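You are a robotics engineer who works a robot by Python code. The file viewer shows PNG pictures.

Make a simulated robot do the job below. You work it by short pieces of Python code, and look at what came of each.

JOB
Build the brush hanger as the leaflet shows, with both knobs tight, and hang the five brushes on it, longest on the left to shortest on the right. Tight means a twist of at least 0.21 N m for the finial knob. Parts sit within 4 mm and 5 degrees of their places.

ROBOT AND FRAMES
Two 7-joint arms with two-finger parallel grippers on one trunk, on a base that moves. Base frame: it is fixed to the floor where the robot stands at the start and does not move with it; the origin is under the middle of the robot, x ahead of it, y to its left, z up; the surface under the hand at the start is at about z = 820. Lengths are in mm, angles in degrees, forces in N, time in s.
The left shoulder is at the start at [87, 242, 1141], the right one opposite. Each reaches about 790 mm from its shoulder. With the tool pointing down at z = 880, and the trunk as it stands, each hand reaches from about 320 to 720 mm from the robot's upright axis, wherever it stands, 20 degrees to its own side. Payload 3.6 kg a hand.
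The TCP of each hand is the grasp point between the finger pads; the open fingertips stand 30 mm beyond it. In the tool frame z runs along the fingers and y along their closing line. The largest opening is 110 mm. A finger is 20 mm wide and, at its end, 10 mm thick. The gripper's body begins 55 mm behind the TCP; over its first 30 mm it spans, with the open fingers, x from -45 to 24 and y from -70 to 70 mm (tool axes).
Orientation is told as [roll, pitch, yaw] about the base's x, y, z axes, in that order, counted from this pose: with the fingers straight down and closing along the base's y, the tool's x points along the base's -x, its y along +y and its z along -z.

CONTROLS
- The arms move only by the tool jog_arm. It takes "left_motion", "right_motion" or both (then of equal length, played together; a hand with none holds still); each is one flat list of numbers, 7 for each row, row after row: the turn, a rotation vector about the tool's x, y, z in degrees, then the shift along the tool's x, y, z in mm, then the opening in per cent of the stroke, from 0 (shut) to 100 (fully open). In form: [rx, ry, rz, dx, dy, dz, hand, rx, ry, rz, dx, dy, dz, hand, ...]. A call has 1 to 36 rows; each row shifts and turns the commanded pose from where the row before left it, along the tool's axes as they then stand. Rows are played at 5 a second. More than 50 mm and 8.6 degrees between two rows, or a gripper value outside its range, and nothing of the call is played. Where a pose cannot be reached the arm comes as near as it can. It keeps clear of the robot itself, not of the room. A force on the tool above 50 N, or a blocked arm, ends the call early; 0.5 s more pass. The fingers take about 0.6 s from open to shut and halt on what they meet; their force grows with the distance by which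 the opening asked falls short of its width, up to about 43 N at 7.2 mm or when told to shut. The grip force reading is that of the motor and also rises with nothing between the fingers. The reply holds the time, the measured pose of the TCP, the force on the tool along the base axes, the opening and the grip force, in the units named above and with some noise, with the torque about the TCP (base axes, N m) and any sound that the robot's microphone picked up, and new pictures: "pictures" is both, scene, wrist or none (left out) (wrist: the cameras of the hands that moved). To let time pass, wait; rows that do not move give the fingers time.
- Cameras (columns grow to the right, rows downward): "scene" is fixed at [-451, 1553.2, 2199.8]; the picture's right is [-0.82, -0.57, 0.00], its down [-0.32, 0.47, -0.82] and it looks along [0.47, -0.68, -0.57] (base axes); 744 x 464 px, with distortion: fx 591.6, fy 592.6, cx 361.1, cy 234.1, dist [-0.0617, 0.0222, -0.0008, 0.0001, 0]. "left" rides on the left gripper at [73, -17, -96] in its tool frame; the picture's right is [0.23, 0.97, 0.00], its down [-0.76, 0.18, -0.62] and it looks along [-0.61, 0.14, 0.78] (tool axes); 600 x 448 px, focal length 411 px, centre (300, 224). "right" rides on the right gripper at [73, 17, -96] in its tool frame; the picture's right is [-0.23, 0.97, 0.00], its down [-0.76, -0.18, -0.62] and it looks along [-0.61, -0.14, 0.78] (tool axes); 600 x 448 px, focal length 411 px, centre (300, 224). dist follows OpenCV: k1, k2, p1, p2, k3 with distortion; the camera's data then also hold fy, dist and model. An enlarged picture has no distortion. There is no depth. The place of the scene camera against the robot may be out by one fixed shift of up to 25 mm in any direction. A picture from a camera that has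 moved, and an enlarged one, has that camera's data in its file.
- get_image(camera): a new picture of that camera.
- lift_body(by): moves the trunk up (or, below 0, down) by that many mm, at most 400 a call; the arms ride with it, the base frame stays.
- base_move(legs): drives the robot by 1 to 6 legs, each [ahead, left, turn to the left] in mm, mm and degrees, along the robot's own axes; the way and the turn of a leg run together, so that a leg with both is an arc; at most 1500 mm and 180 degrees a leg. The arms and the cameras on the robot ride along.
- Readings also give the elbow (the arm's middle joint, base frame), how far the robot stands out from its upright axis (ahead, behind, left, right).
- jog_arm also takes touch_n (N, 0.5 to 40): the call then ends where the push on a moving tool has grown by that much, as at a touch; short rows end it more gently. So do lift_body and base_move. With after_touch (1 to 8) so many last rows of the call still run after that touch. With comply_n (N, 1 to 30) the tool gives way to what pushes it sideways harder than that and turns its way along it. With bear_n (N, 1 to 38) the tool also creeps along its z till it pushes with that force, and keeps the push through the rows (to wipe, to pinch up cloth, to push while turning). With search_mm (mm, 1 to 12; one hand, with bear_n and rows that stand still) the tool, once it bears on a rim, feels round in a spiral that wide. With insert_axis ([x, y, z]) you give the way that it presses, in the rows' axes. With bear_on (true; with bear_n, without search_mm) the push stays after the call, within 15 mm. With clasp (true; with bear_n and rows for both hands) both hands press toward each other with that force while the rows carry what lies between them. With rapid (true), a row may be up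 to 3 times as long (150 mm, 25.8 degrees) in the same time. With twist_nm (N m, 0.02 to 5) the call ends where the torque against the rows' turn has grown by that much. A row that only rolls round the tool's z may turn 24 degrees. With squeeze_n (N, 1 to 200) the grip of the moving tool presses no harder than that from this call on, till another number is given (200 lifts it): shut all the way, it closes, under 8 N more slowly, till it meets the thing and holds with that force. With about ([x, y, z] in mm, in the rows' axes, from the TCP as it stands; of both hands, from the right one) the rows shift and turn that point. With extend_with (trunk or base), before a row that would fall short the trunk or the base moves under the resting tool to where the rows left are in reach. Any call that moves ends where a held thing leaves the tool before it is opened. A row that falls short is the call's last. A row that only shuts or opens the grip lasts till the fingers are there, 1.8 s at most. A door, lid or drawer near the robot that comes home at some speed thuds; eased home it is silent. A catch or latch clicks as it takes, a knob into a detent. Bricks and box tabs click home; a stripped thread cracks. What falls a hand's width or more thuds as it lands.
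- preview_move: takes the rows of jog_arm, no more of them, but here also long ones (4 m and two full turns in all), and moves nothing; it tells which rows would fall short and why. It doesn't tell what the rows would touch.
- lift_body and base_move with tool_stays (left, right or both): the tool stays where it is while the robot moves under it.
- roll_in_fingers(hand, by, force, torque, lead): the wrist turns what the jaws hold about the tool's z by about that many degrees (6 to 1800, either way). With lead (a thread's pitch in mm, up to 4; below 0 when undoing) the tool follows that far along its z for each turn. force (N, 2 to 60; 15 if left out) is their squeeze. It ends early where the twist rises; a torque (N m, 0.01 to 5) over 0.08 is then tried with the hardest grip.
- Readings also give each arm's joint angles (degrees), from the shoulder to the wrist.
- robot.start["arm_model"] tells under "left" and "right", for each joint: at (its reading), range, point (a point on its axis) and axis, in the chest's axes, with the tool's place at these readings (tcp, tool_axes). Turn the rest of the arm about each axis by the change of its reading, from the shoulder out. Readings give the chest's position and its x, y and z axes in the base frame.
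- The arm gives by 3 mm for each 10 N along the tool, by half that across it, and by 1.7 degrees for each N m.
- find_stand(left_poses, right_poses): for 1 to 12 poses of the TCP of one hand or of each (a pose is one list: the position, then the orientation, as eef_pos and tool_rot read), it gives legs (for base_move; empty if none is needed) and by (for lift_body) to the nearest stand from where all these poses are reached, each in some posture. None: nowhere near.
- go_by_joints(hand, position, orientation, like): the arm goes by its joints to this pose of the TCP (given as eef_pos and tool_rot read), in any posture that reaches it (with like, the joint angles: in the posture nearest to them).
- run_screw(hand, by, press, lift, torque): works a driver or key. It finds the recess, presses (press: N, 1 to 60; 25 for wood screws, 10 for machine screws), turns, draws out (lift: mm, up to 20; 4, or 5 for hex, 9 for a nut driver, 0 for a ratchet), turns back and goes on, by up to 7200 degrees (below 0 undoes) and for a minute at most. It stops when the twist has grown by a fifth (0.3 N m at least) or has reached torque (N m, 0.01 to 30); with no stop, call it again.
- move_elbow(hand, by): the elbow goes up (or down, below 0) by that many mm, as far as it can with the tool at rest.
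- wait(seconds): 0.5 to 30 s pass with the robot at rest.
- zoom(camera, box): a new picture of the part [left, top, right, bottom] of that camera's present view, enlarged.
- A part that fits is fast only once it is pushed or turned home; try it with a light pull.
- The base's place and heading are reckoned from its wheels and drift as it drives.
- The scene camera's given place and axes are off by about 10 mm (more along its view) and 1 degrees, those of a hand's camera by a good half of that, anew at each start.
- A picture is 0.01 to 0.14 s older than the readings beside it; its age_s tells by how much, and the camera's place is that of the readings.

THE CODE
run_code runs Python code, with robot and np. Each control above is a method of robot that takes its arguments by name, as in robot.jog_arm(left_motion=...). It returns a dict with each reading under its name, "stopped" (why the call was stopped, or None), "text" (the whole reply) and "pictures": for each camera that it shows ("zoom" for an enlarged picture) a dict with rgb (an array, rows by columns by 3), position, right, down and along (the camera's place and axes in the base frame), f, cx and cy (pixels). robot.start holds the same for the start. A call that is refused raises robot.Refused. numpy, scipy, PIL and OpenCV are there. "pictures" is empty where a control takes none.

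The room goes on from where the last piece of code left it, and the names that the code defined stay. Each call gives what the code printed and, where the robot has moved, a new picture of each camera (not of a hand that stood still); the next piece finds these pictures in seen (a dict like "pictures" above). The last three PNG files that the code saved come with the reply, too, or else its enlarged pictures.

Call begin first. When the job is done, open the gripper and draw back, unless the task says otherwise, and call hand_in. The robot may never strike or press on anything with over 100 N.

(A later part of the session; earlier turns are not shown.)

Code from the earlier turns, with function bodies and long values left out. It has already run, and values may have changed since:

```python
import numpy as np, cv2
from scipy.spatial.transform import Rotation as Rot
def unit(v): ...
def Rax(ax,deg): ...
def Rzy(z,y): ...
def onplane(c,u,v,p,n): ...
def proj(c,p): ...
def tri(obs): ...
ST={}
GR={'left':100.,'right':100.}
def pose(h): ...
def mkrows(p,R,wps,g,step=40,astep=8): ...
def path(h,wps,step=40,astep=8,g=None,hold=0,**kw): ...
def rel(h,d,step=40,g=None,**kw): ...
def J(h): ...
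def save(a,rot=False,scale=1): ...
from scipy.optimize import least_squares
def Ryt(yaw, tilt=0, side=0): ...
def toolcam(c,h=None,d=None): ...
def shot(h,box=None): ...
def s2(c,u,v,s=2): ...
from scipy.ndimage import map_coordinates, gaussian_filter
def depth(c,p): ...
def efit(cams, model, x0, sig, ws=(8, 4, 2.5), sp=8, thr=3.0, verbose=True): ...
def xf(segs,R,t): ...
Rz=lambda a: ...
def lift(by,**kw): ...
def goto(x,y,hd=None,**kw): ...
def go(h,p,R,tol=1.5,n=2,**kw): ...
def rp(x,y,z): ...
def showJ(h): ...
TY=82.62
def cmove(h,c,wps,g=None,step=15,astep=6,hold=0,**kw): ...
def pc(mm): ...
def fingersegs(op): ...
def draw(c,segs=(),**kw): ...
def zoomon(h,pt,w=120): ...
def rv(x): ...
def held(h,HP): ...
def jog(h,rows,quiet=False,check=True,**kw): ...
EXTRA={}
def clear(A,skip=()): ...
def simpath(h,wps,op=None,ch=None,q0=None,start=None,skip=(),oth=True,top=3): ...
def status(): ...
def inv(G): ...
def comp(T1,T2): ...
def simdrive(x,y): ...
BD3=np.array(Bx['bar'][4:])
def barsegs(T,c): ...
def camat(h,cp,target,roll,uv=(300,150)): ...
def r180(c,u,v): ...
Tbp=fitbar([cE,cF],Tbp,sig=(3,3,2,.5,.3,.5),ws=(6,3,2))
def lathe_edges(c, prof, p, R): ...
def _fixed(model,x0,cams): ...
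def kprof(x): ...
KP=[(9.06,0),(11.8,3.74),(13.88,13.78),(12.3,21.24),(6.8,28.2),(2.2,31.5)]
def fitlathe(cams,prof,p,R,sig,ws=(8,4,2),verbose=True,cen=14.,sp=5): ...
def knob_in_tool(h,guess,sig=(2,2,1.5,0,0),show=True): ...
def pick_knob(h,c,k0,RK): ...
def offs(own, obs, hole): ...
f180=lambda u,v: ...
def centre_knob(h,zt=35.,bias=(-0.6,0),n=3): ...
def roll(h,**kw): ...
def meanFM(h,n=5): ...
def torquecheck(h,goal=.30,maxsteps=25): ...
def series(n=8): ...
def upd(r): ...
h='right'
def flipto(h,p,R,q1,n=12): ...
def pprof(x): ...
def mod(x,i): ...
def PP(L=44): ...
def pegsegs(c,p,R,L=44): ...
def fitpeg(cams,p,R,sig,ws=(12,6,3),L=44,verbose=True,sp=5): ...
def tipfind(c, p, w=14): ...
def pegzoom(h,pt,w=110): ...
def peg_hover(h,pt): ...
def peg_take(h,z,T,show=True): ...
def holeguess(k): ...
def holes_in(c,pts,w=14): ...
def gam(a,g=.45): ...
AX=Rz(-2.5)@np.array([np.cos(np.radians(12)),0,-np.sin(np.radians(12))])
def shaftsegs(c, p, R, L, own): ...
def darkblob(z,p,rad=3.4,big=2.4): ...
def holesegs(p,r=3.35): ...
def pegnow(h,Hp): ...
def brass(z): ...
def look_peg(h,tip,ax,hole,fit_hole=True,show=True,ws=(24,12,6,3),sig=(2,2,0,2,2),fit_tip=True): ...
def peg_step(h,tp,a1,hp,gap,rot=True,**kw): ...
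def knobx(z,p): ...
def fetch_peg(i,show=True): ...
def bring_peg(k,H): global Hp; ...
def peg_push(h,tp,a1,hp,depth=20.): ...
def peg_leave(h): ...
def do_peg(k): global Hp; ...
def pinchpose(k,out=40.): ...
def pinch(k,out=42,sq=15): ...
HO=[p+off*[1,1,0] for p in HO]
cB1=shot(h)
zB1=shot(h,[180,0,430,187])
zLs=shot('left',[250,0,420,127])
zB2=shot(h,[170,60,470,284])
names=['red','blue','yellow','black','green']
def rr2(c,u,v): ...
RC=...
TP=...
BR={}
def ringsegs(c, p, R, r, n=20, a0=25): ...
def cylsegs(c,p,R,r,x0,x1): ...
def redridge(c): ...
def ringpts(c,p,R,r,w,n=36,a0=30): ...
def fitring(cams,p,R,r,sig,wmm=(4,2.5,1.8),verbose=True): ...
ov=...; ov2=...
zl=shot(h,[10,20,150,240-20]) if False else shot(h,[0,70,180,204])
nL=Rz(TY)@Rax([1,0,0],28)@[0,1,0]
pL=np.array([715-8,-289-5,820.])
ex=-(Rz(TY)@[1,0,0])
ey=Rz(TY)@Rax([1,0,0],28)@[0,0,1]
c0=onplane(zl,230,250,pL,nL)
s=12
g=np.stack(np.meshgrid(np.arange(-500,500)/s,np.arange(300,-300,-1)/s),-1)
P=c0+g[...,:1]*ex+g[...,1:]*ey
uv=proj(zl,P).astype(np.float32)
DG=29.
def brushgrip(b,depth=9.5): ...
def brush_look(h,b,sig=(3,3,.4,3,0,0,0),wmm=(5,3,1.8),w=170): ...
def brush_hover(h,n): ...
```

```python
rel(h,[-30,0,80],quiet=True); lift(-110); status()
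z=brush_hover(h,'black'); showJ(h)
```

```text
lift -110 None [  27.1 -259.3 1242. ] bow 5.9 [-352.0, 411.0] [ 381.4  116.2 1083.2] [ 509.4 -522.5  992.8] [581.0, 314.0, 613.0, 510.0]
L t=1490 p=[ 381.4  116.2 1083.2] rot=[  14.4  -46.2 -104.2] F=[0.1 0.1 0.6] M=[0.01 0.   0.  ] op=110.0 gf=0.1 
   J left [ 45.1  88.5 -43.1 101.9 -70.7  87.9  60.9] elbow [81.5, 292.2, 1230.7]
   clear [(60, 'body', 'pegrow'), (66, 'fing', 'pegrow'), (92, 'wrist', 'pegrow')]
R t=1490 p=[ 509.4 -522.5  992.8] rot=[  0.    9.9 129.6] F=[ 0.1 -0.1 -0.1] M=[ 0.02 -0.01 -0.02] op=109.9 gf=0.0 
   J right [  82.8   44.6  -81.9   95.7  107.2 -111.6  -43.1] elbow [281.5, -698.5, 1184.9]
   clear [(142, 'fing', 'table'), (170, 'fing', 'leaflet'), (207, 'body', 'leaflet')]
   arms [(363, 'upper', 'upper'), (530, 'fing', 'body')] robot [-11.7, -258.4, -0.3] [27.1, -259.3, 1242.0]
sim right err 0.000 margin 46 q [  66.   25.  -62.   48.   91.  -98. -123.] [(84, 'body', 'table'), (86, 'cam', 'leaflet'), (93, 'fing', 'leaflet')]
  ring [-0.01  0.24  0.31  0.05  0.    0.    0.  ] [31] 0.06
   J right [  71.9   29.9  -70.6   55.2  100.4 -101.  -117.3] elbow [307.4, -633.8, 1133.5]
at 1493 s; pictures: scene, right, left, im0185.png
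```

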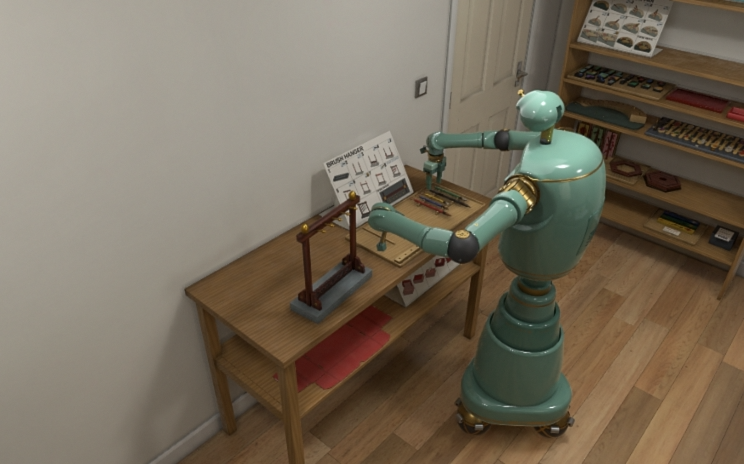

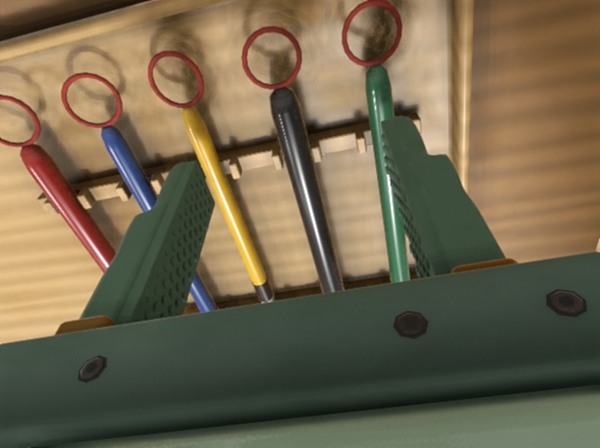

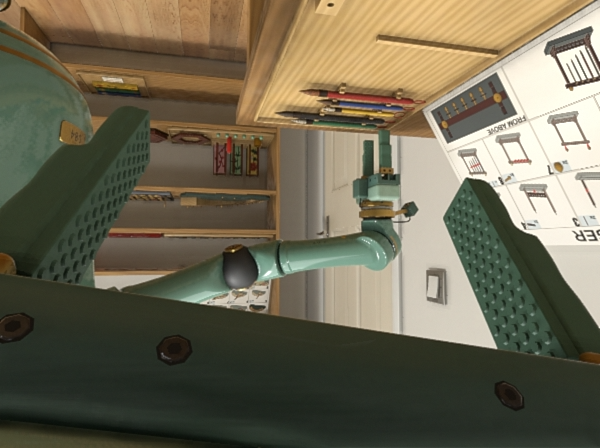

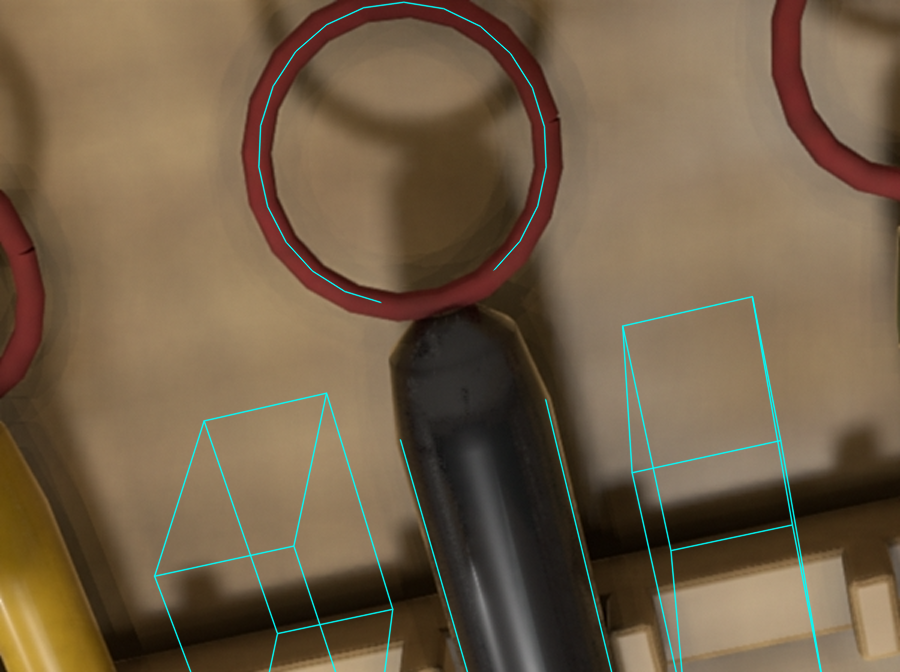

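```python
DG=28.
def setopen(h,mm):
    for i in range(4):
        jog(h,[[0]*6+[pc(mm)]]*2,squeeze_n=40,quiet=True)
        if abs(ST[h+'_opening']-mm)<1.5: return
    raise Exception('opening')
def brush_down(h,n):
    b=BR[n]; setopen(h,2*b['rad']+13); z,b=brush_look(h,b); pg,Rg=brushgrip(b)
    cmove(h,z,[(pg+[0,0,22],Rg)],step=8,hold=2,quiet=True,touch_n=3)
    z,b=brush_look(h,b); pg,Rg=brushgrip(b); print('to go',pg-z['tp'])
    r=cmove(h,z,[(pg+[0,0,15],Rg),(pg,Rg)],step=2.5,hold=2,touch_n=2.5)
    for i in range(2):
        z,b=brush_look(h,b,sig=(2,2,1,2,0,0,0)); Ht=comp(inv((z['tp'],z['tR'])),(b['p'],b['R'])); print('ring in tool',Ht[0])
        if abs(Ht[0][1])<.6: break
        jog(h,[[0,0,0,0,Ht[0][1],0,GR[h]]]+[[0]*6+[GR[h]]]*2,quiet=True,touch_n=3)
    BR[n]=b; save(shot(h)); return Ht
Ht=brush_down(h,'black')
```

```text
ring [-0.1   0.44  0.17  0.01  0.    0.    0.  ] [30] 0.04
  ring [ 0.14  0.43 -0.02  0.55  0.    0.    0.  ] [28] 0.04
to go [ -1.37  -3.36 -21.92]
R t=1500 p=[ 584.5 -548.8  860.2] rot=[  0.   -0.1 171.3] F=[ 0.2 -0.8  0.2] M=[ 0.02 -0.01  0.  ] op=24.4 gf=0.1 
  ring [ 0.18 -0.03 -0.15  0.27  0.    0.    0.  ] [24] 0.04
ring in tool [27.7  -1.13 21.02]
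  ring [ 0.27 -0.56  0.25 -0.06  0.    0.    0.  ] [24] 0.03
ring in tool [27.7 -0.4 20.4]
at 1500 s; pictures: scene, right, im0186.png
```

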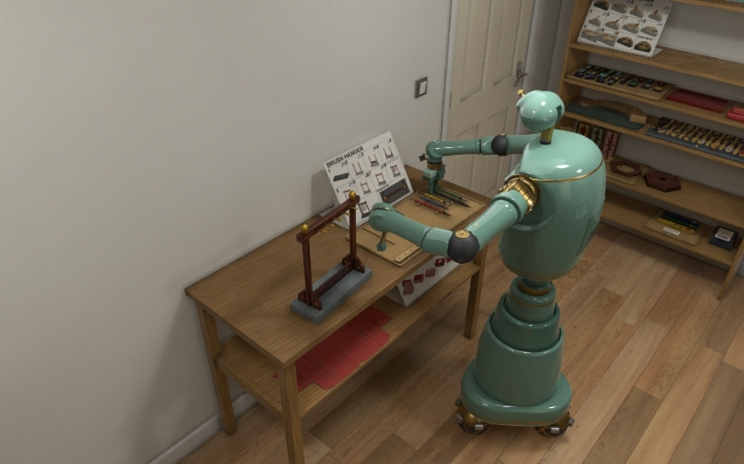

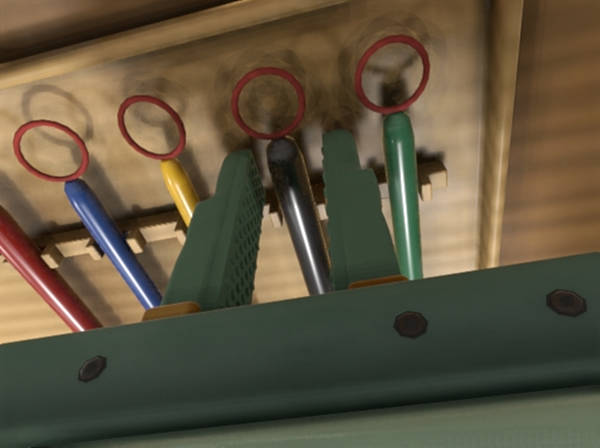

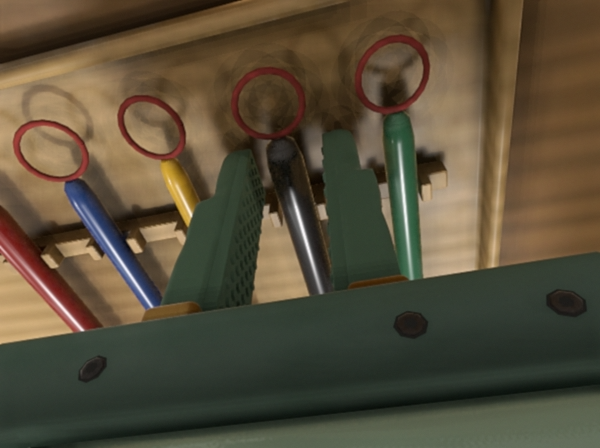

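```python
def brush_inhand(h,n,Ht,sig=(1.5,1,1.5,5,1.5,1,0),show=True):
    b=BR[n]; tc=toolcam(shot(h)); u,v=proj(tc,Ht[0]+[-8,0,0]); w=170; v=max(v,w*.374); tz=toolcam(shot(h,[u-w/2,v-w*.373,u+w/2,v+w*.373]))
    p,R,r=fitring([tz],*Ht,b['r'],sig,(4,2.5,1.8)); print('in hand',p,'axis',R[:,0],'normal',R[:,2])
    if show: save(draw(tz,ringsegs(tz,p,R,r)+cylsegs(tz,p,R,b['rad'],-60,-20),scale=1))
    return p,R
def brush_close(h,n,Ht):
    b=BR[n]; jog(h,[[0]*6+[0]]*2,squeeze_n=4,quiet=True); jog(h,[[0]*6+[0]]*2,squeeze_n=25)
    assert abs(ST[h+'_opening']-2*b['rad']+.6)<2,'bad grip'
    r=rel(h,[0,0,20],step=4,touch_n=4,quiet=True); assert not r['stopped']
    rel(h,[0,0,80],step=20,hold=2)
    return brush_inhand(h,n,(Ht[0]*[1,0,1],Ht[1]))
HR=brush_close(h,'black',Ht)
```

```text
R t=1503 p=[ 584.2 -548.   860.2] rot=[ -0.2  -0.1 171.2] F=[ 0.6  1.2 -0.1] M=[ 0.03 -0.04 -0.02] op=11.3 gf=23.3 
R t=1506 p=[ 586.3 -548.3  960.9] rot=[ -0.1  -0.1 171.2] F=[ 0.3  0.5 -0.1] M=[-0.01 -0.05  0.02] op=11.3 gf=22.8 
  ring [-0.52 -0.11 -0.04 -1.08  0.03 -0.    0.  ] [34] 0.03
in hand [27.18  0.1  20.46] axis [ 1.  0. -0.] normal [-0.    0.15 -0.99]
at 1506 s; pictures: scene, right, im0187.png
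```

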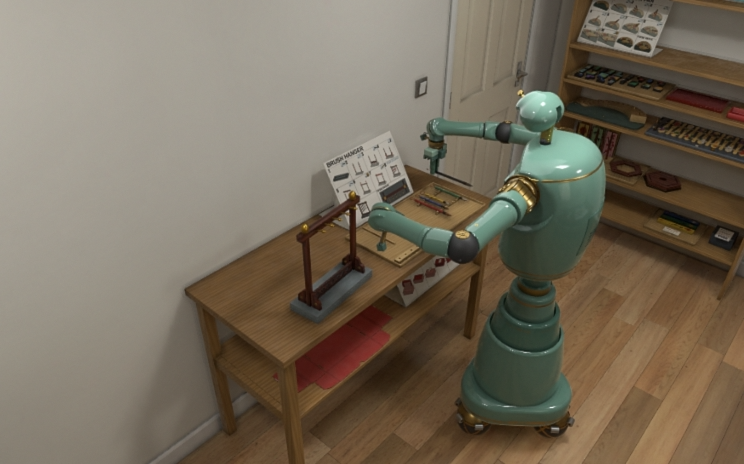

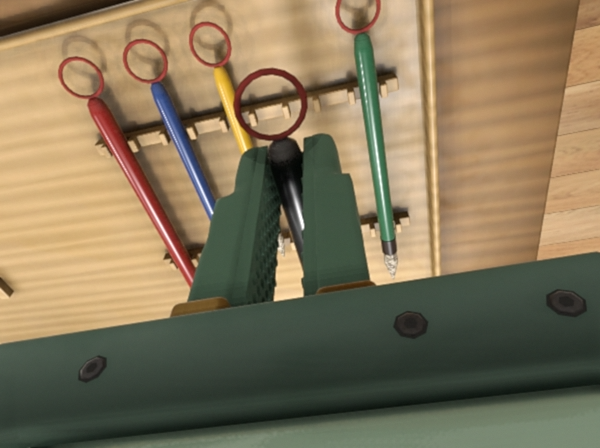

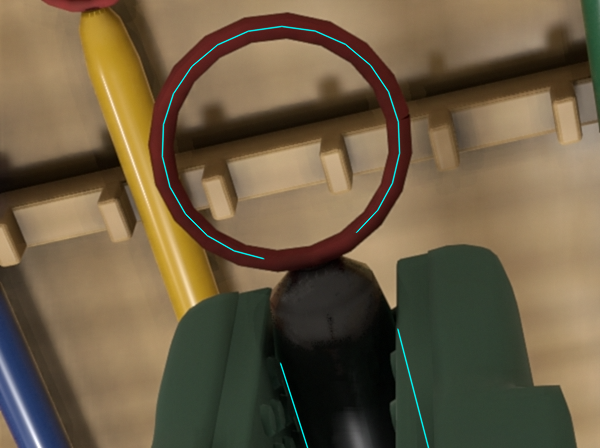

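```python
def brush_clear(n,H,wps,start=None):
    p,R=start or pose(h); rows=mkrows(p,R,wps,0,20,5); best={}
    for r in rows:
        p=p+R@r[3:6]; R=R@Rot.from_rotvec(np.radians(r[:3])).as_matrix(); t,Rb=comp((p,R),H)
        P=t+np.linspace(8,-BR[n]['L'],25)[:,None]*Rb[:,0]
        for d,k,o in clear({'brush':(P,7)})[:3]: best[o]=min(best.get(o,999),d)
    o=sorted((d,k) for k,d in best.items())[:3]; print('brush clear',o); return o[0][0]
def hangR(H,yaw=-2.5):
    Rb=Rz(yaw)@np.c_[[0,0,1.],[0,1,0],[-1,0,0]]; return Rb@H[1].T
def brush_carry(n,H,k):
    X,Y,_=ST['robot x, y, heading']; rel(h,[-20,0,50],quiet=True)
    goto(-85,Y)
    RH=hangR(H); wps=[(rp(530,-230,1060),Ryt(175,25)),(rp(505,-170,1120),Ryt(177,60)),(rp(500,-130,1125),RH)]
    simpath(h,wps); assert brush_clear(n,H,wps)>30; path(h,wps,quiet=True); showJ(h)
    yt=HO[k][1]+115
    assert simdrive(-85,yt)>35; goto(-85,yt,0)
HR0=HR; brush_carry('black',HR,4); status()
c=shot(h); save(draw(c,barsegs(Tbp,c),pts=[p-AX*41.6 for p in HO]))
```

```text
drive [-78.8, -257.2, -0.2] None t 1507.9
sim right err 0.000 margin 11 q [  55.   30.  -71.  127.    8. -121.  -66.] [(173, 'fing', 'table'), (214, 'upper', 'table'), (222, 'fore', 'table')]
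brush clear [(88, 'table'), (206, 'pegs'), (225, 'leaflet')]
   J right [  68.6   31.7  -86.   127.2   22.  -131.9  -47.3] elbow [224.3, -642.2, 1107.3]
simdrive [(61, 'right', 'fing', 'pegrow'), (97, 'right', 'fing', 'bar'), (98, 'right', 'fing', 'knobR')]
drive [-103.9, 464.3, 1.2] None t 1515.7
L t=1516 p=[ 286.3  851.5 1080.9] rot=[  14.2  -46.3 -102.7] F=[0.4 0.3 1. ] M=[ 0.01  0.01 -0.01] op=110.0 gf=0.0 
   J left [ 45.2  88.5 -43.1 102.  -70.6  88.   60.9] elbow [-18.4, 1021.9, 1230.1]
   clear [(335, 'fing', 'table'), (404, 'body', 'table'), (448, 'cam', 'table')]
R t=1516 p=[ 408.1  347.2 1122.2] rot=[  20.5   89.6 -169.4] F=[ 1.1  0.7 -0.9] M=[ 0.02 -0.01  0.  ] op=11.3 gf=22.6 
   J right [  68.6   31.7  -85.9  127.1   22.2 -131.8  -47.4] elbow [214.5, 91.9, 1109.5]
   clear [(78, 'fing', 'pegrow'), (116, 'fing', 'knobL'), (117, 'fing', 'bar')]
   arms [(326, 'upper', 'fore'), (332, 'upper', 'wrist')] robot [-103.9, 464.3, 1.2] [-61.4, 468.4, 1238.3]
at 1516 s; pictures: scene, right, left, im0188.png
```

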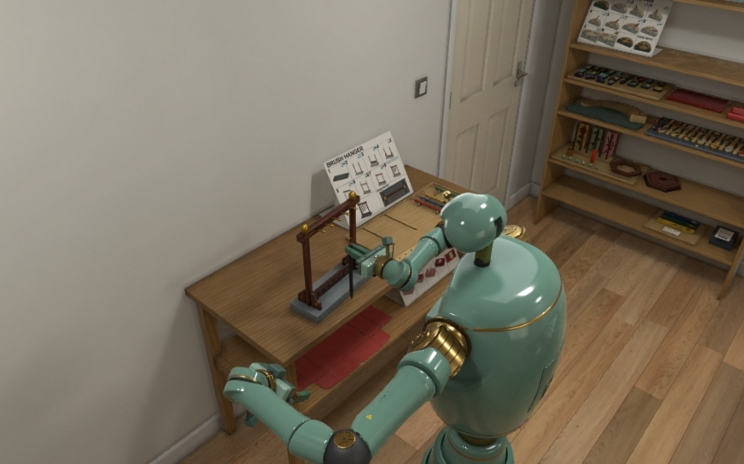

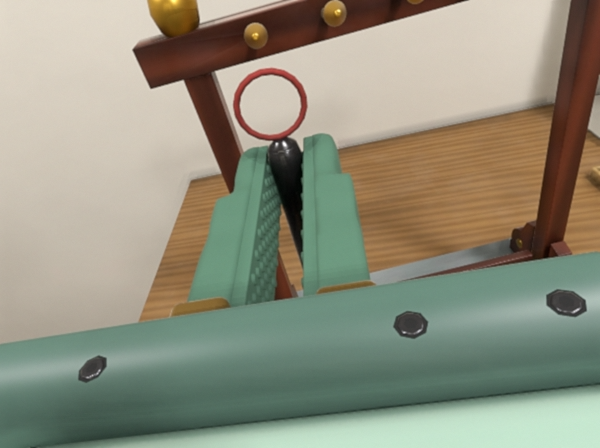

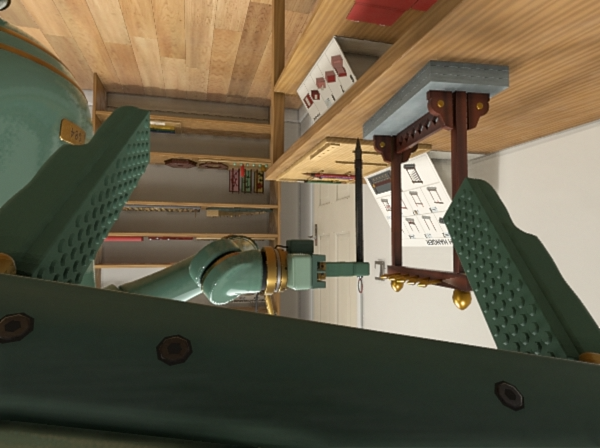

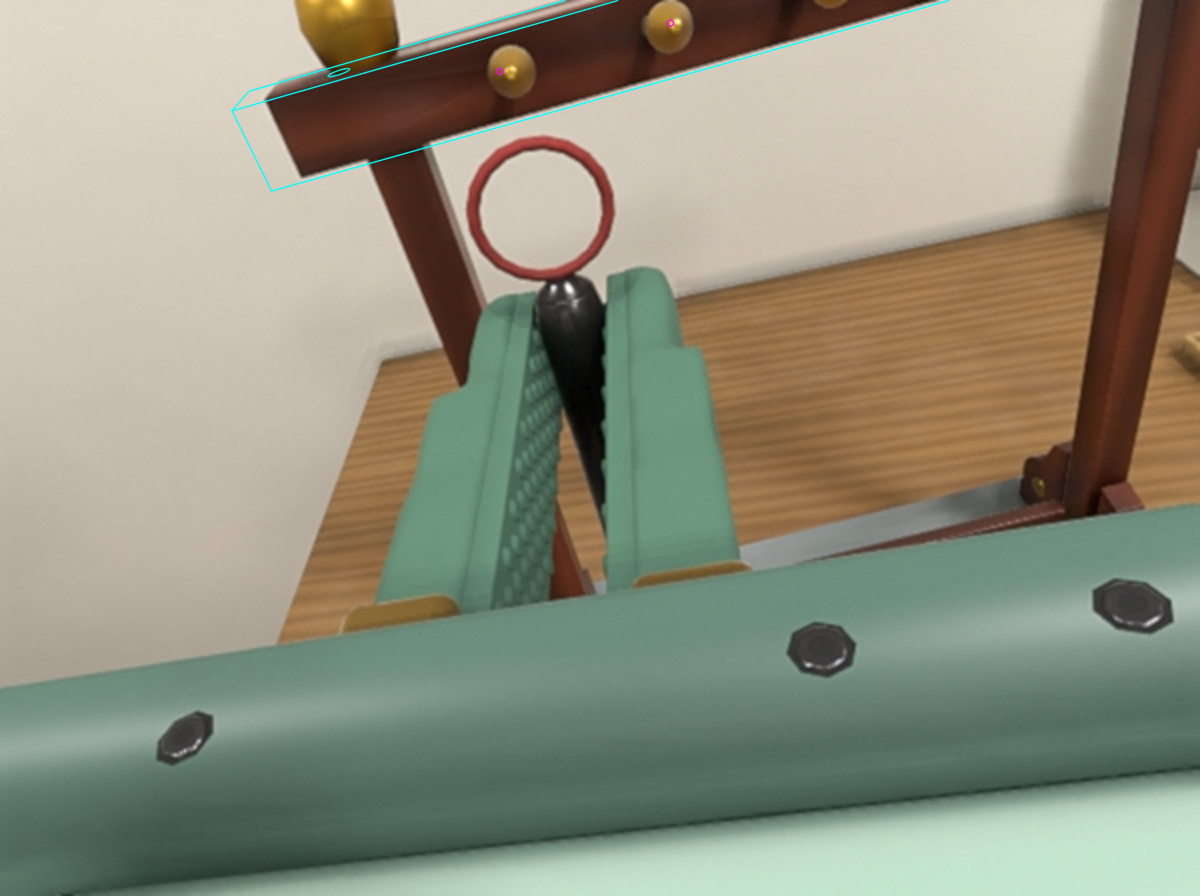

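```python
def observer(k):
    VO=camat('left',np.array([500,HO[k][1]+360,1205.]),HO[k]+[-30,0,-15],0,(300,140)); simpath('left',[VO],op=110); path('left',[VO],hold=2,quiet=True)
def brassblob(c,uv,w):
    M=brass(c).astype(np.uint8); M=cv2.morphologyEx(M,cv2.MORPH_CLOSE,np.ones((3,3),np.uint8)); n,l,st,ce=cv2.connectedComponentsWithStats(M)
    d=np.linalg.norm(ce-uv,axis=1)+1e3*(st[:,4]<40); d[0]=1e9; k=np.argmin(d); return (ce[k],st[k]) if d[k]<w else (None,None)
def pegpose(k,sh=np.zeros(3)):
    a=Rz(-2.5)@np.array([np.cos(np.radians(11)),0,-np.sin(np.radians(11))]); return HO[k]+sh-a*41.4,Rzy(-a,[0,1,0])
def knobpos(s): return HO[2]+Rz(-2.5)@[10.85,s*125,9.2]
if simdrive(-70,464)>35: goto(-70,464)
observer(4)
cR=shot(h); cL=shot('left'); zs=zoomon('left',HO[4]+[-10,0,5],150)[1]
save(draw(zs,sum([pegsegs(zs,*pegpose(k),40) for k in range(5)],[])+lathe_edges(zs,KP,knobpos(1),np.eye(3))),rot=True)
save(draw(cR,sum([pegsegs(cR,*pegpose(k),40) for k in range(5)],[])+lathe_edges(cR,KP,knobpos(1),np.eye(3))))
```

```text
simdrive [(45, 'right', 'fing', 'pegrow'), (83, 'right', 'fing', 'bar'), (83, 'right', 'fing', 'knobL')]
drive [-67.9, 465.6, 1.1] None t 1517.0
sim left err 0.000 margin 42 q [ 97.  35. -75.  73. -80.  84.  92.] [(138, 'fing', 'bar'), (148, 'fing', 'knobL'), (153, 'fing', 'postL')]
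at 1520 s; pictures: scene, right, left, im0189.png, im0190.png
```

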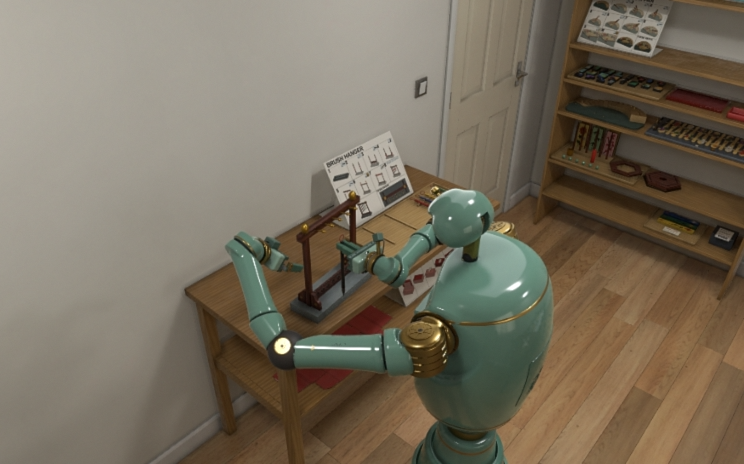

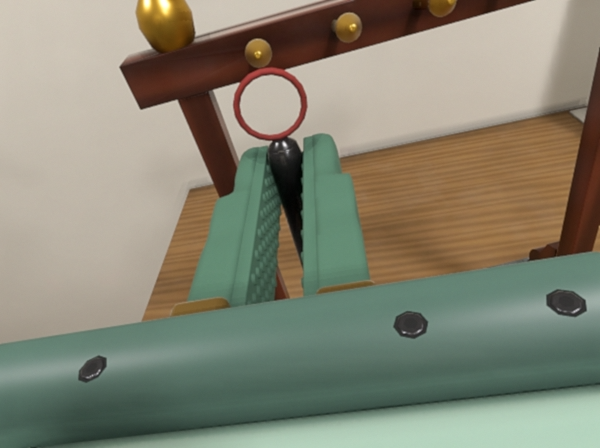

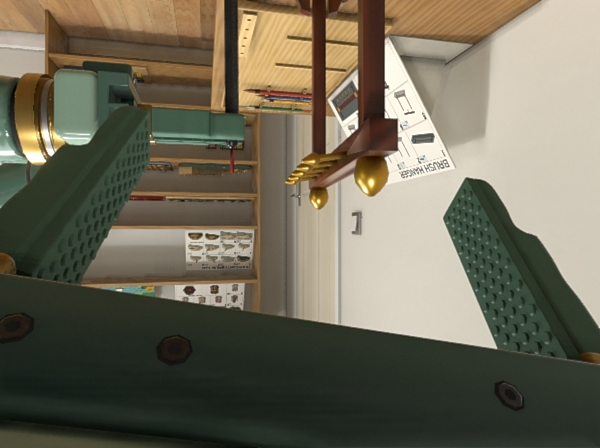

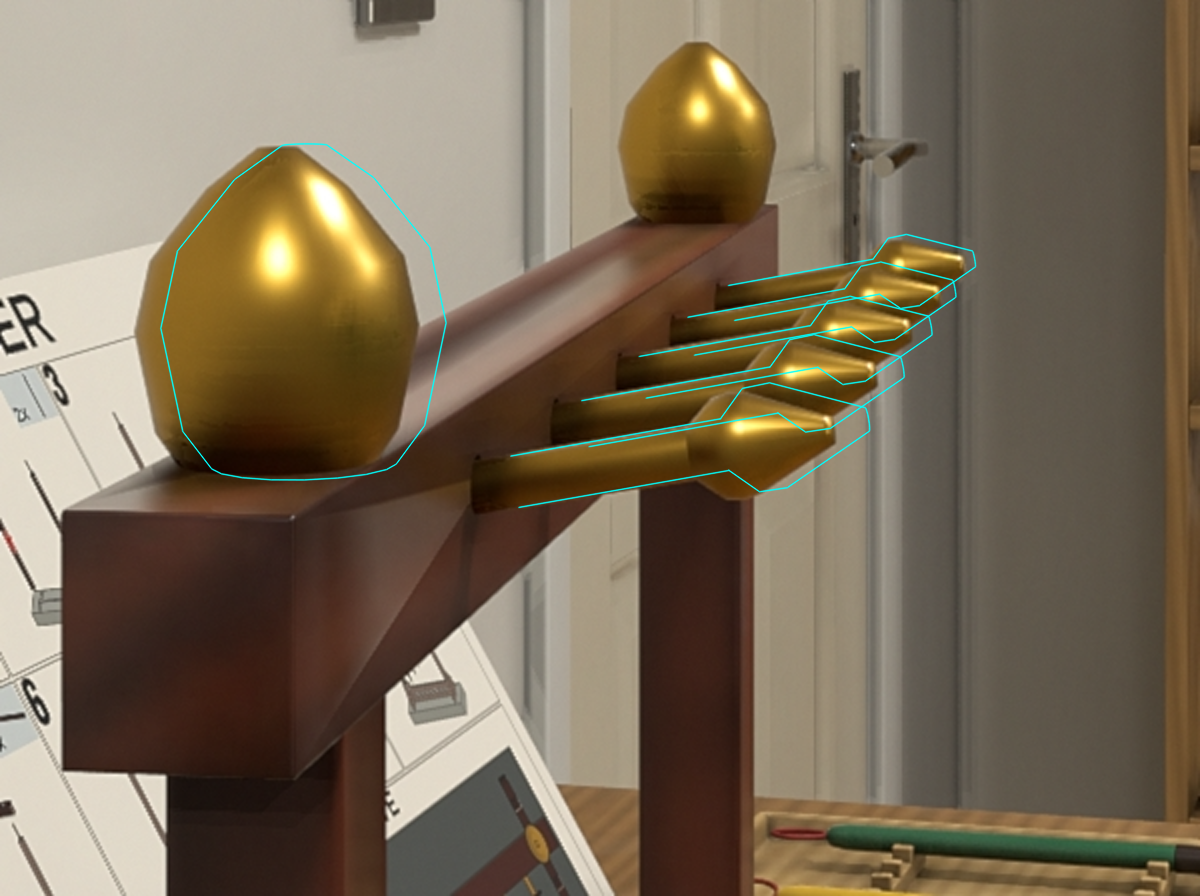

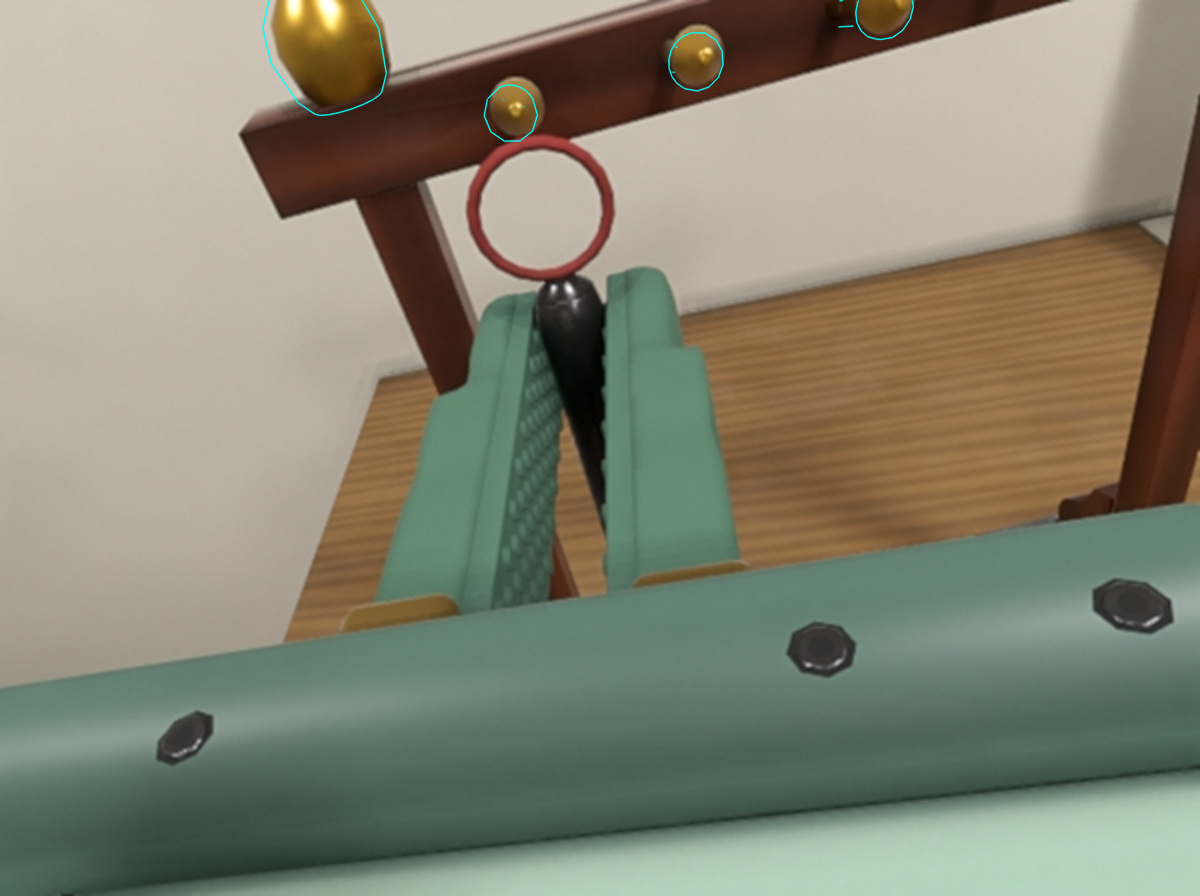

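```python
HY=-2.5
def pegpose(k,H_=None,yaw=None):
    H_=HO if H_ is None else H_; a=Rz(HY if yaw is None else yaw)@np.array([np.cos(np.radians(11)),0,-np.sin(np.radians(11))]); return H_[k]-a*41.4,Rzy(-a,[0,1,0])
def knobpos(s,H_=None,yaw=None): return (HO if H_ is None else H_)[2]+Rz(HY if yaw is None else yaw)@[10.85,s*125,9.2]
def headsegs(c,p,R): return lathe_edges(c,[(2.85,-16),(5.7,-13),(5.78,-10),(1.3,0)],p,R)
def register(k,ws=(30,14,6,3),sig=(4,4,.7,.6),show=True):
    global HO,HY,AX
    zs=zoomon('left',HO[2]+[-8,40,8],160)[1]; zs['nomask']=True; zr=zoomon(h,pegpose(k)[0]+[0,0,-3],170)[1]; cams=[zs,zr]
    def st(x): return [HO[k]+x[:3]+Rz(x[3])@(p-HO[k]) for p in HO],HY+x[3]
    def m(x,i):
        H_,y=st(x)
        if i==0: return sum([lathe_edges(zs,KP[1:],knobpos(s,H_,y),np.eye(3))[:8] for s in(-1,1)],[])
        return headsegs(zr,*pegpose(k,H_,y))
    x=efit(cams,_fixed(m,np.zeros(4),cams),np.zeros(4),sig,ws,sp=4); sg=[m(x,0),m(x,1)]
    HO,HY=st(x); AX=Rz(HY)@np.array([np.cos(np.radians(11)),0,-np.sin(np.radians(11))])
    if show: save(np.hstack([draw(zr,sg[1]+ringsegs(zr,*comp((zr['tp'],zr['tR']),HR),10.4),scale=1),draw(zs,sg[0]+pegsegs(zs,*pegpose(k),40)+ringsegs(zs,*comp((zr['tp'],zr['tR']),HR),10.4),scale=1)[::-1,::-1]]))
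    return zr,zs
def ringto(H,pt): R=hangR(H,HY); return pt-R@H[0],R
register(4)
HR=brush_inhand(h,'black',HR,show=False)
p,R=ringto(HR,HO[4]-AX*(41.4+14)); go(h,p,R,step=8,touch_n=2.5)
zr,zs=register(4,ws=(14,6,3),sig=(2,2,.7,.3))
```

```text
fit [ 2.66 -1.88 -0.64 -0.74] n [110, 51] med 0.43 sd [0.03 0.04 0.04 0.02]
  ring [ 0.03  0.08 -0.04 -0.01  0.18 -0.    0.  ] [29] 0.03
in hand [27.2   0.02 20.49] axis [1. 0. 0.] normal [ 0.    0.15 -0.99]
R t=1522 p=[ 485.4  346.5 1124.3] rot=[  67.9   90.  -123.8] F=[-0.2  0.  -0.5] M=[ 0.01  0.01 -0.01] op=11.3 gf=22.8 
fit [1.55 0.33 0.38 0.16] n [107, 66] med 1.02 sd [0.04 0.03 0.03 0.02]
at 1522 s; pictures: scene, right, im0191.png, im0192.png
```

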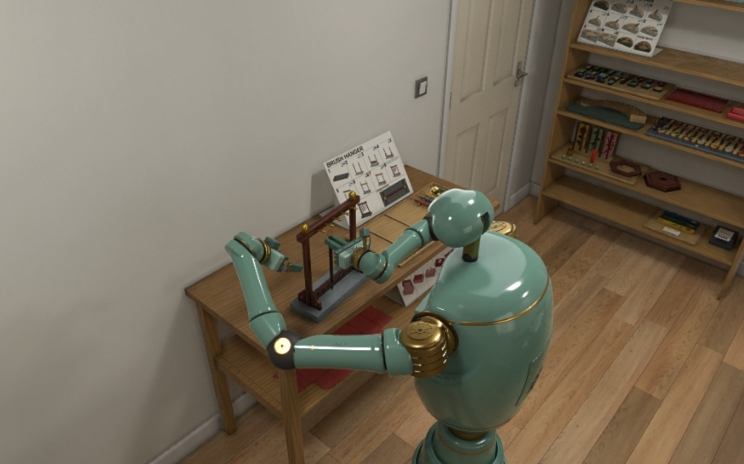

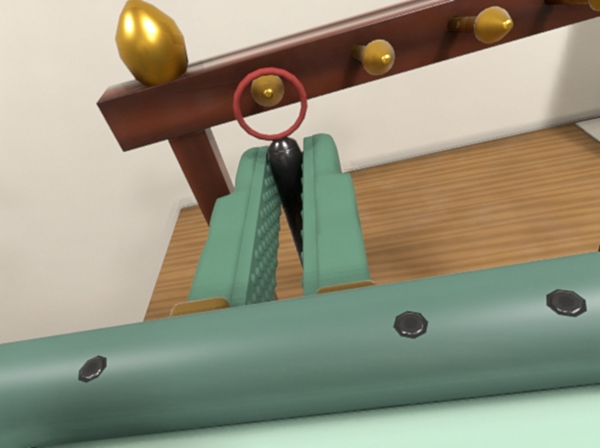

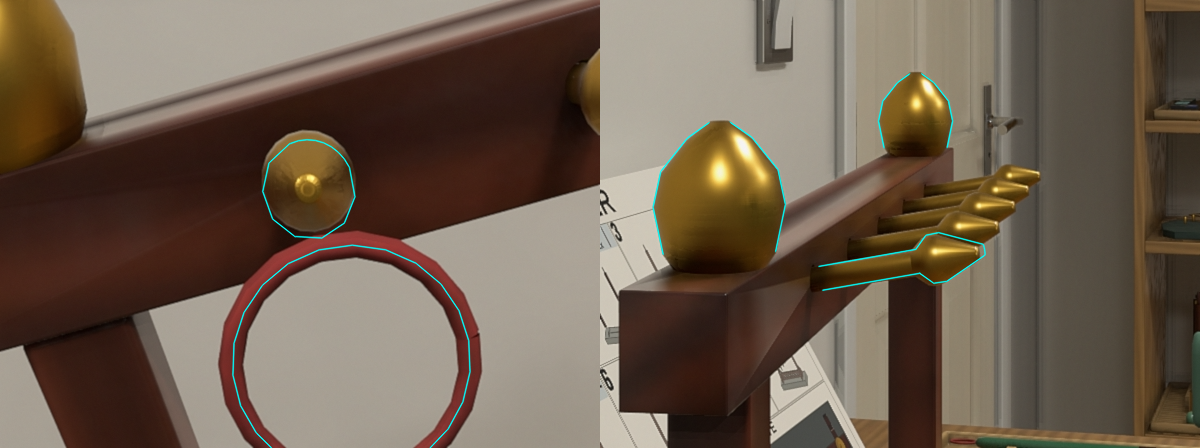

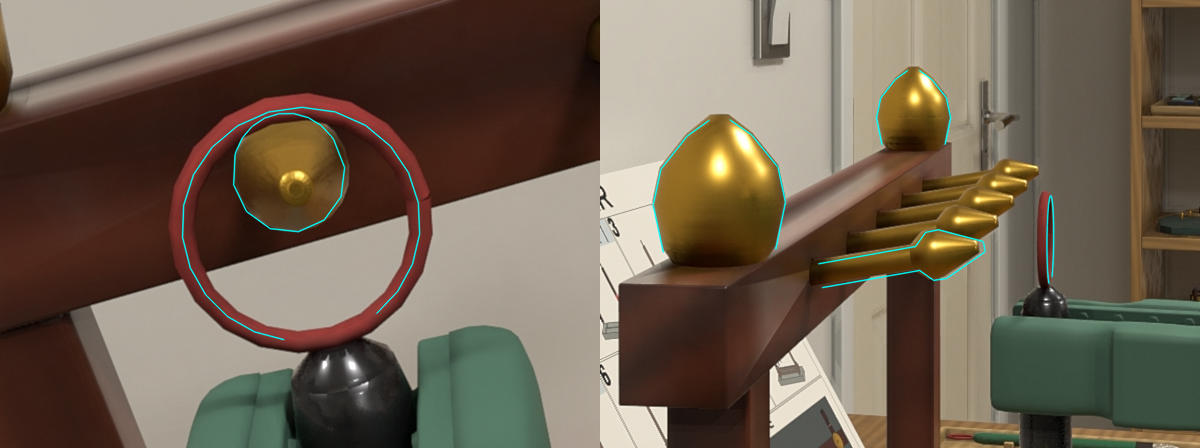

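```python
def thread(k,H,zr,drop=5.8,s=16.6):
    wps=[ringto(H,HO[k]-AX*44),ringto(H,HO[k]-AX*20),ringto(H,HO[k]-AX*(s/.98)-[0,0,1.5])]
    r=cmove(h,zr,wps,step=2.5,touch_n=1.8,hold=2)
    zs=zoomon('left',HO[k]+[-20,0,-8],110)[1]; zr=zoomon(h,held(h,H)[0],170)[1]; T=comp((zr['tp'],zr['tR']),H)
    save(np.hstack([draw(zr,ringsegs(zr,*T,10.4),scale=1),draw(zs,ringsegs(zs,*T,10.4),pts=[HO[k],HO[k]-AX*15.6],scale=1)[::-1,::-1]]))
    print('ring from hole',Rz(-HY)@(T[0]-HO[k])); return r
r=thread(4,HR,zr)
```

```text
R t=1526 p=[ 526.1  343.7 1116.4] rot=[171.6  89.2 -20.2] F=[ 0.1  0.3 -1.4] M=[0.   0.   0.02] op=11.3 gf=23.6 
ring from hole [-15.86   0.01   1.65]
at 1527 s; pictures: scene, right, im0193.png
```

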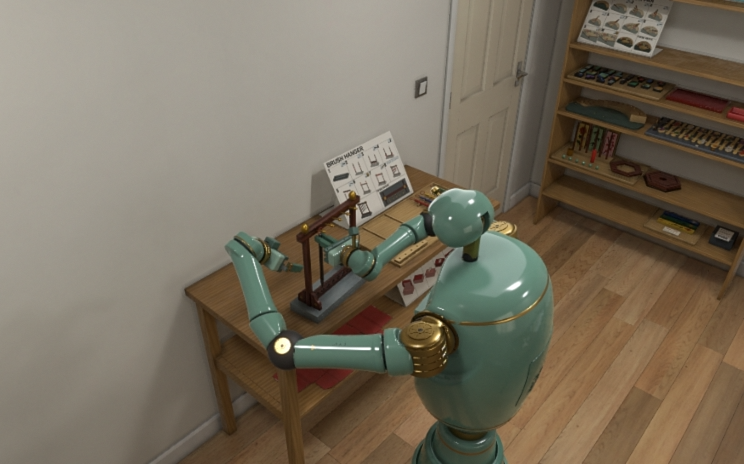

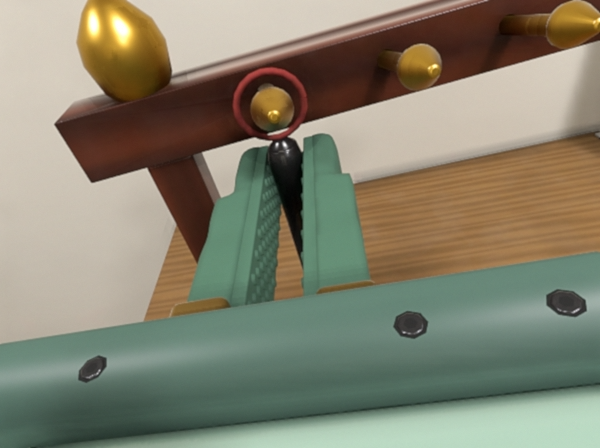

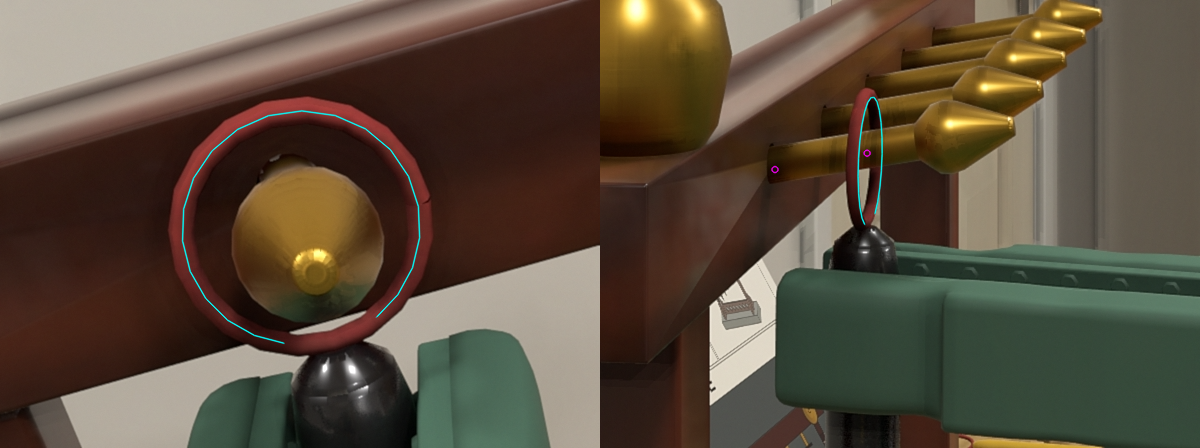

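```python
def hang_release(n,k,down):
    r=rel(h,[0,0,-down],step=.8,touch_n=1.5,hold=2); zs1=zoomon('left',HO[k]+[-20,0,-8],110)[1]
    o=ST[h+'_opening']; jog(h,[[0]*6+[pc(o+4)]]*3+[[0]*6+[pc(o+12)]]*3,quiet=True)
    p,R=pose(h); path(h,[(p-R[:,2]*15,R),(p-R[:,2]*60+[0,0,-3],R)],step=6,touch_n=2.5,hold=2)
    zs2=zoomon('left',HO[k]+[-20,0,-8],110)[1]; save(np.hstack([zs1['rgb'][::-1,::-1],zs2['rgb'][::-1,::-1]]))
hang_release('black',4,4.8)
```

```text
R t=1529 p=[ 524.5  343.3 1111.7] rot=[172.6  89.2 -19. ] F=[-0.2 -0.5  1.9] M=[ 0.   -0.07 -0.02] op=11.3 gf=22.9 STOP: stopped in row 8 (right hand): the force on the tool changed by as much as was asked; the commanded pose now lies on the row's line, as far along as t
R t=1533 p=[ 464.3  354.9 1108.4] rot=[167.7  89.4 -23.9] F=[-0.1 -0.1  0.6] M=[-0.01  0.03  0.01] op=23.3 gf=0.0
at 1533 s; pictures: scene, right, im0194.png
```

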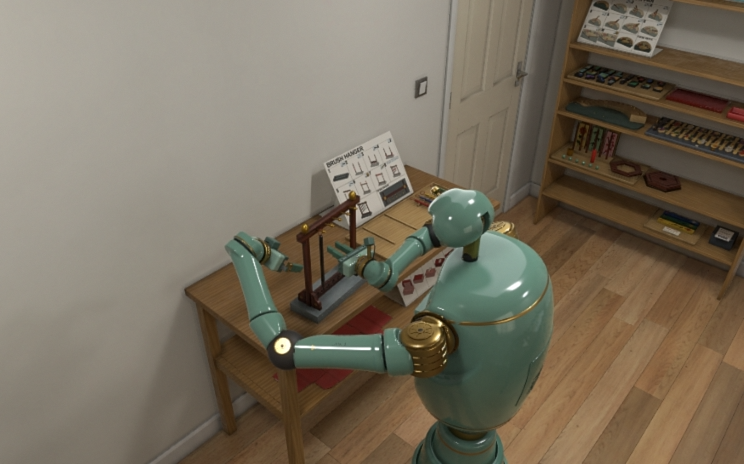

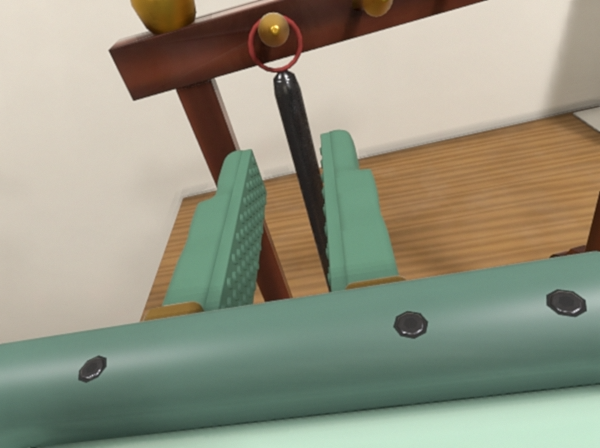

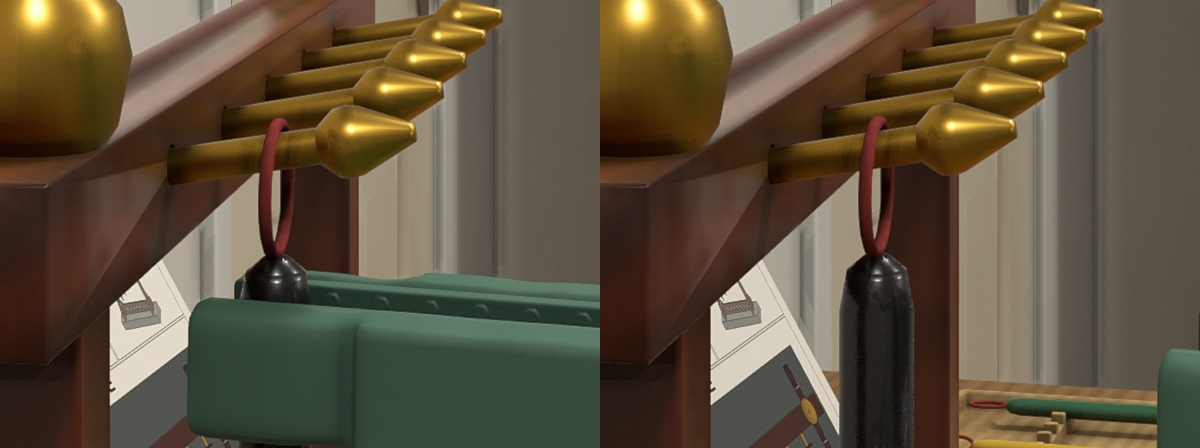

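```python
def updobs():
    EXTRA['pegrow']=([180,42,14],Rz(90+HY),HO[2]+[-20,0,5]); EXTRA['brushes']=([190,14,250],Rz(90+HY),HO[2]+[-16,0,-125]); EXTRA['bar']=(list(BD3),Rz(90+HY),HO[2]+[11,0,-2.5])
def to_tray(n):
    updobs()
    V=camat('left',rp(370,500,1160),rp(410,100,1060),0,(300,150)); simpath('left',[V],op=110); path('left',[V],quiet=True)
    wps=[(rp(490,-140,1125),Ryt(177,85)),(rp(480,-220,1080),Ryt(175,35))]; simpath(h,wps); path(h,wps,quiet=True)
    X,Y,_=ST['robot x, y, heading']
    if abs(X+85)>8: goto(-85,Y)
    yt=BR[n]['p'][1]+270
    assert simdrive(-85,yt)>35; goto(-85,yt,0)
    assert simdrive(-5,yt)>35; goto(-5,yt)
def brush_survey(n):
    # a high look, to take up the drift of the base for all brushes left
    b=BR[n]; pg,Rg=brushgrip(b); wps=[(pg+[0,0,110],Rg)]; simpath(h,wps,op=24); path(h,wps,hold=2,quiet=True); setopen(h,60)
    c=shot(h); g=redridge(c); left=[m for m in BR if not BR[m].get('done')]; a=np.radians(np.arange(-150,151,12)); best=(-1,0,0)
    P=np.concatenate([BR[m]['p']+np.c_[10.4*np.cos(a),10.4*np.sin(a),0*a]@BR[m]['R'].T for m in left]); gs=cv2.GaussianBlur(g,(0,0),.8)
    Pi=np.concatenate([BR[m]['p']+np.c_[6.5*np.cos(a),6.5*np.sin(a),0*a]@BR[m]['R'].T for m in left])
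    f=lambda Q:map_coordinates(gs,proj(c,Q)[:,::-1].T,order=1,mode='constant').mean()
    for dx in np.arange(-16,16.1,1):
        for dy in np.arange(-16,16.1,1):
            s=f(P+[dx,dy,0])-f(Pi+[dx,dy,0])
            if s>best[0]: best=(s,dx,dy)
    print('drift',best)
    for m in left: BR[m]['p']=BR[m]['p']+[best[1],best[2],0]
    save(draw(c,sum([ringsegs(c,BR[m]['p'],BR[m]['R'],10.4) for m in left],[]),scale=1.5)); assert best[0]>.08
BR['black']['done']=True
to_tray('red'); brush_survey('red'); z=brush_hover(h,'red')
```

```text
sim left err 0.000 margin 40 q [ 78.  91. -65. 104. -73.  97.  65.] [(161, 'fing', 'other body'), (166, 'fing', 'bar'), (171, 'fing', 'knobL')]
sim right err 0.000 margin 7 q [  84.   53.  -76.  128.   88. -110.  -67.] [(48, 'fing', 'pegrow'), (64, 'fing', 'brushes'), (81, 'cam', 'pegrow')]
drive [-84.8, 464.7, 1.3] None t 1539.9
simdrive [(91, 'right', 'cam', 'pegrow'), (101, 'right', 'fing', 'brushes'), (112, 'right', 'cam', 'brushes')]
drive [-90.8, -167.3, -0.9] None t 1544.2
simdrive [(57, 'left', 'fing', 'pegrow'), (66, 'left', 'body', 'pegrow'), (76, 'left', 'fing', 'brushes')]
drive [-2.2, -170.4, -0.9] None t 1546.1
sim right err 0.000 margin 24 q [  80.   28.  -72.   57.  108. -110. -110.] [(103, 'cam', 'leaflet'), (119, 'fing', 'table'), (127, 'fing', 'leaflet')]
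drift (np.float32(0.08470311), np.float64(-5.0), np.float64(-7.0))
sim right err 0.000 margin 43 q [  67.   22.  -62.   45.   90.  -98. -123.] [(55, 'cam', 'leaflet'), (84, 'body', 'table'), (85, 'fing', 'leaflet')]
  ring [ 0.56 -0.47  0.08  0.07  0.    0.    0.  ] [30] 0.03
at 1550 s; pictures: scene, right, left, im0195.png, im0196.png
```

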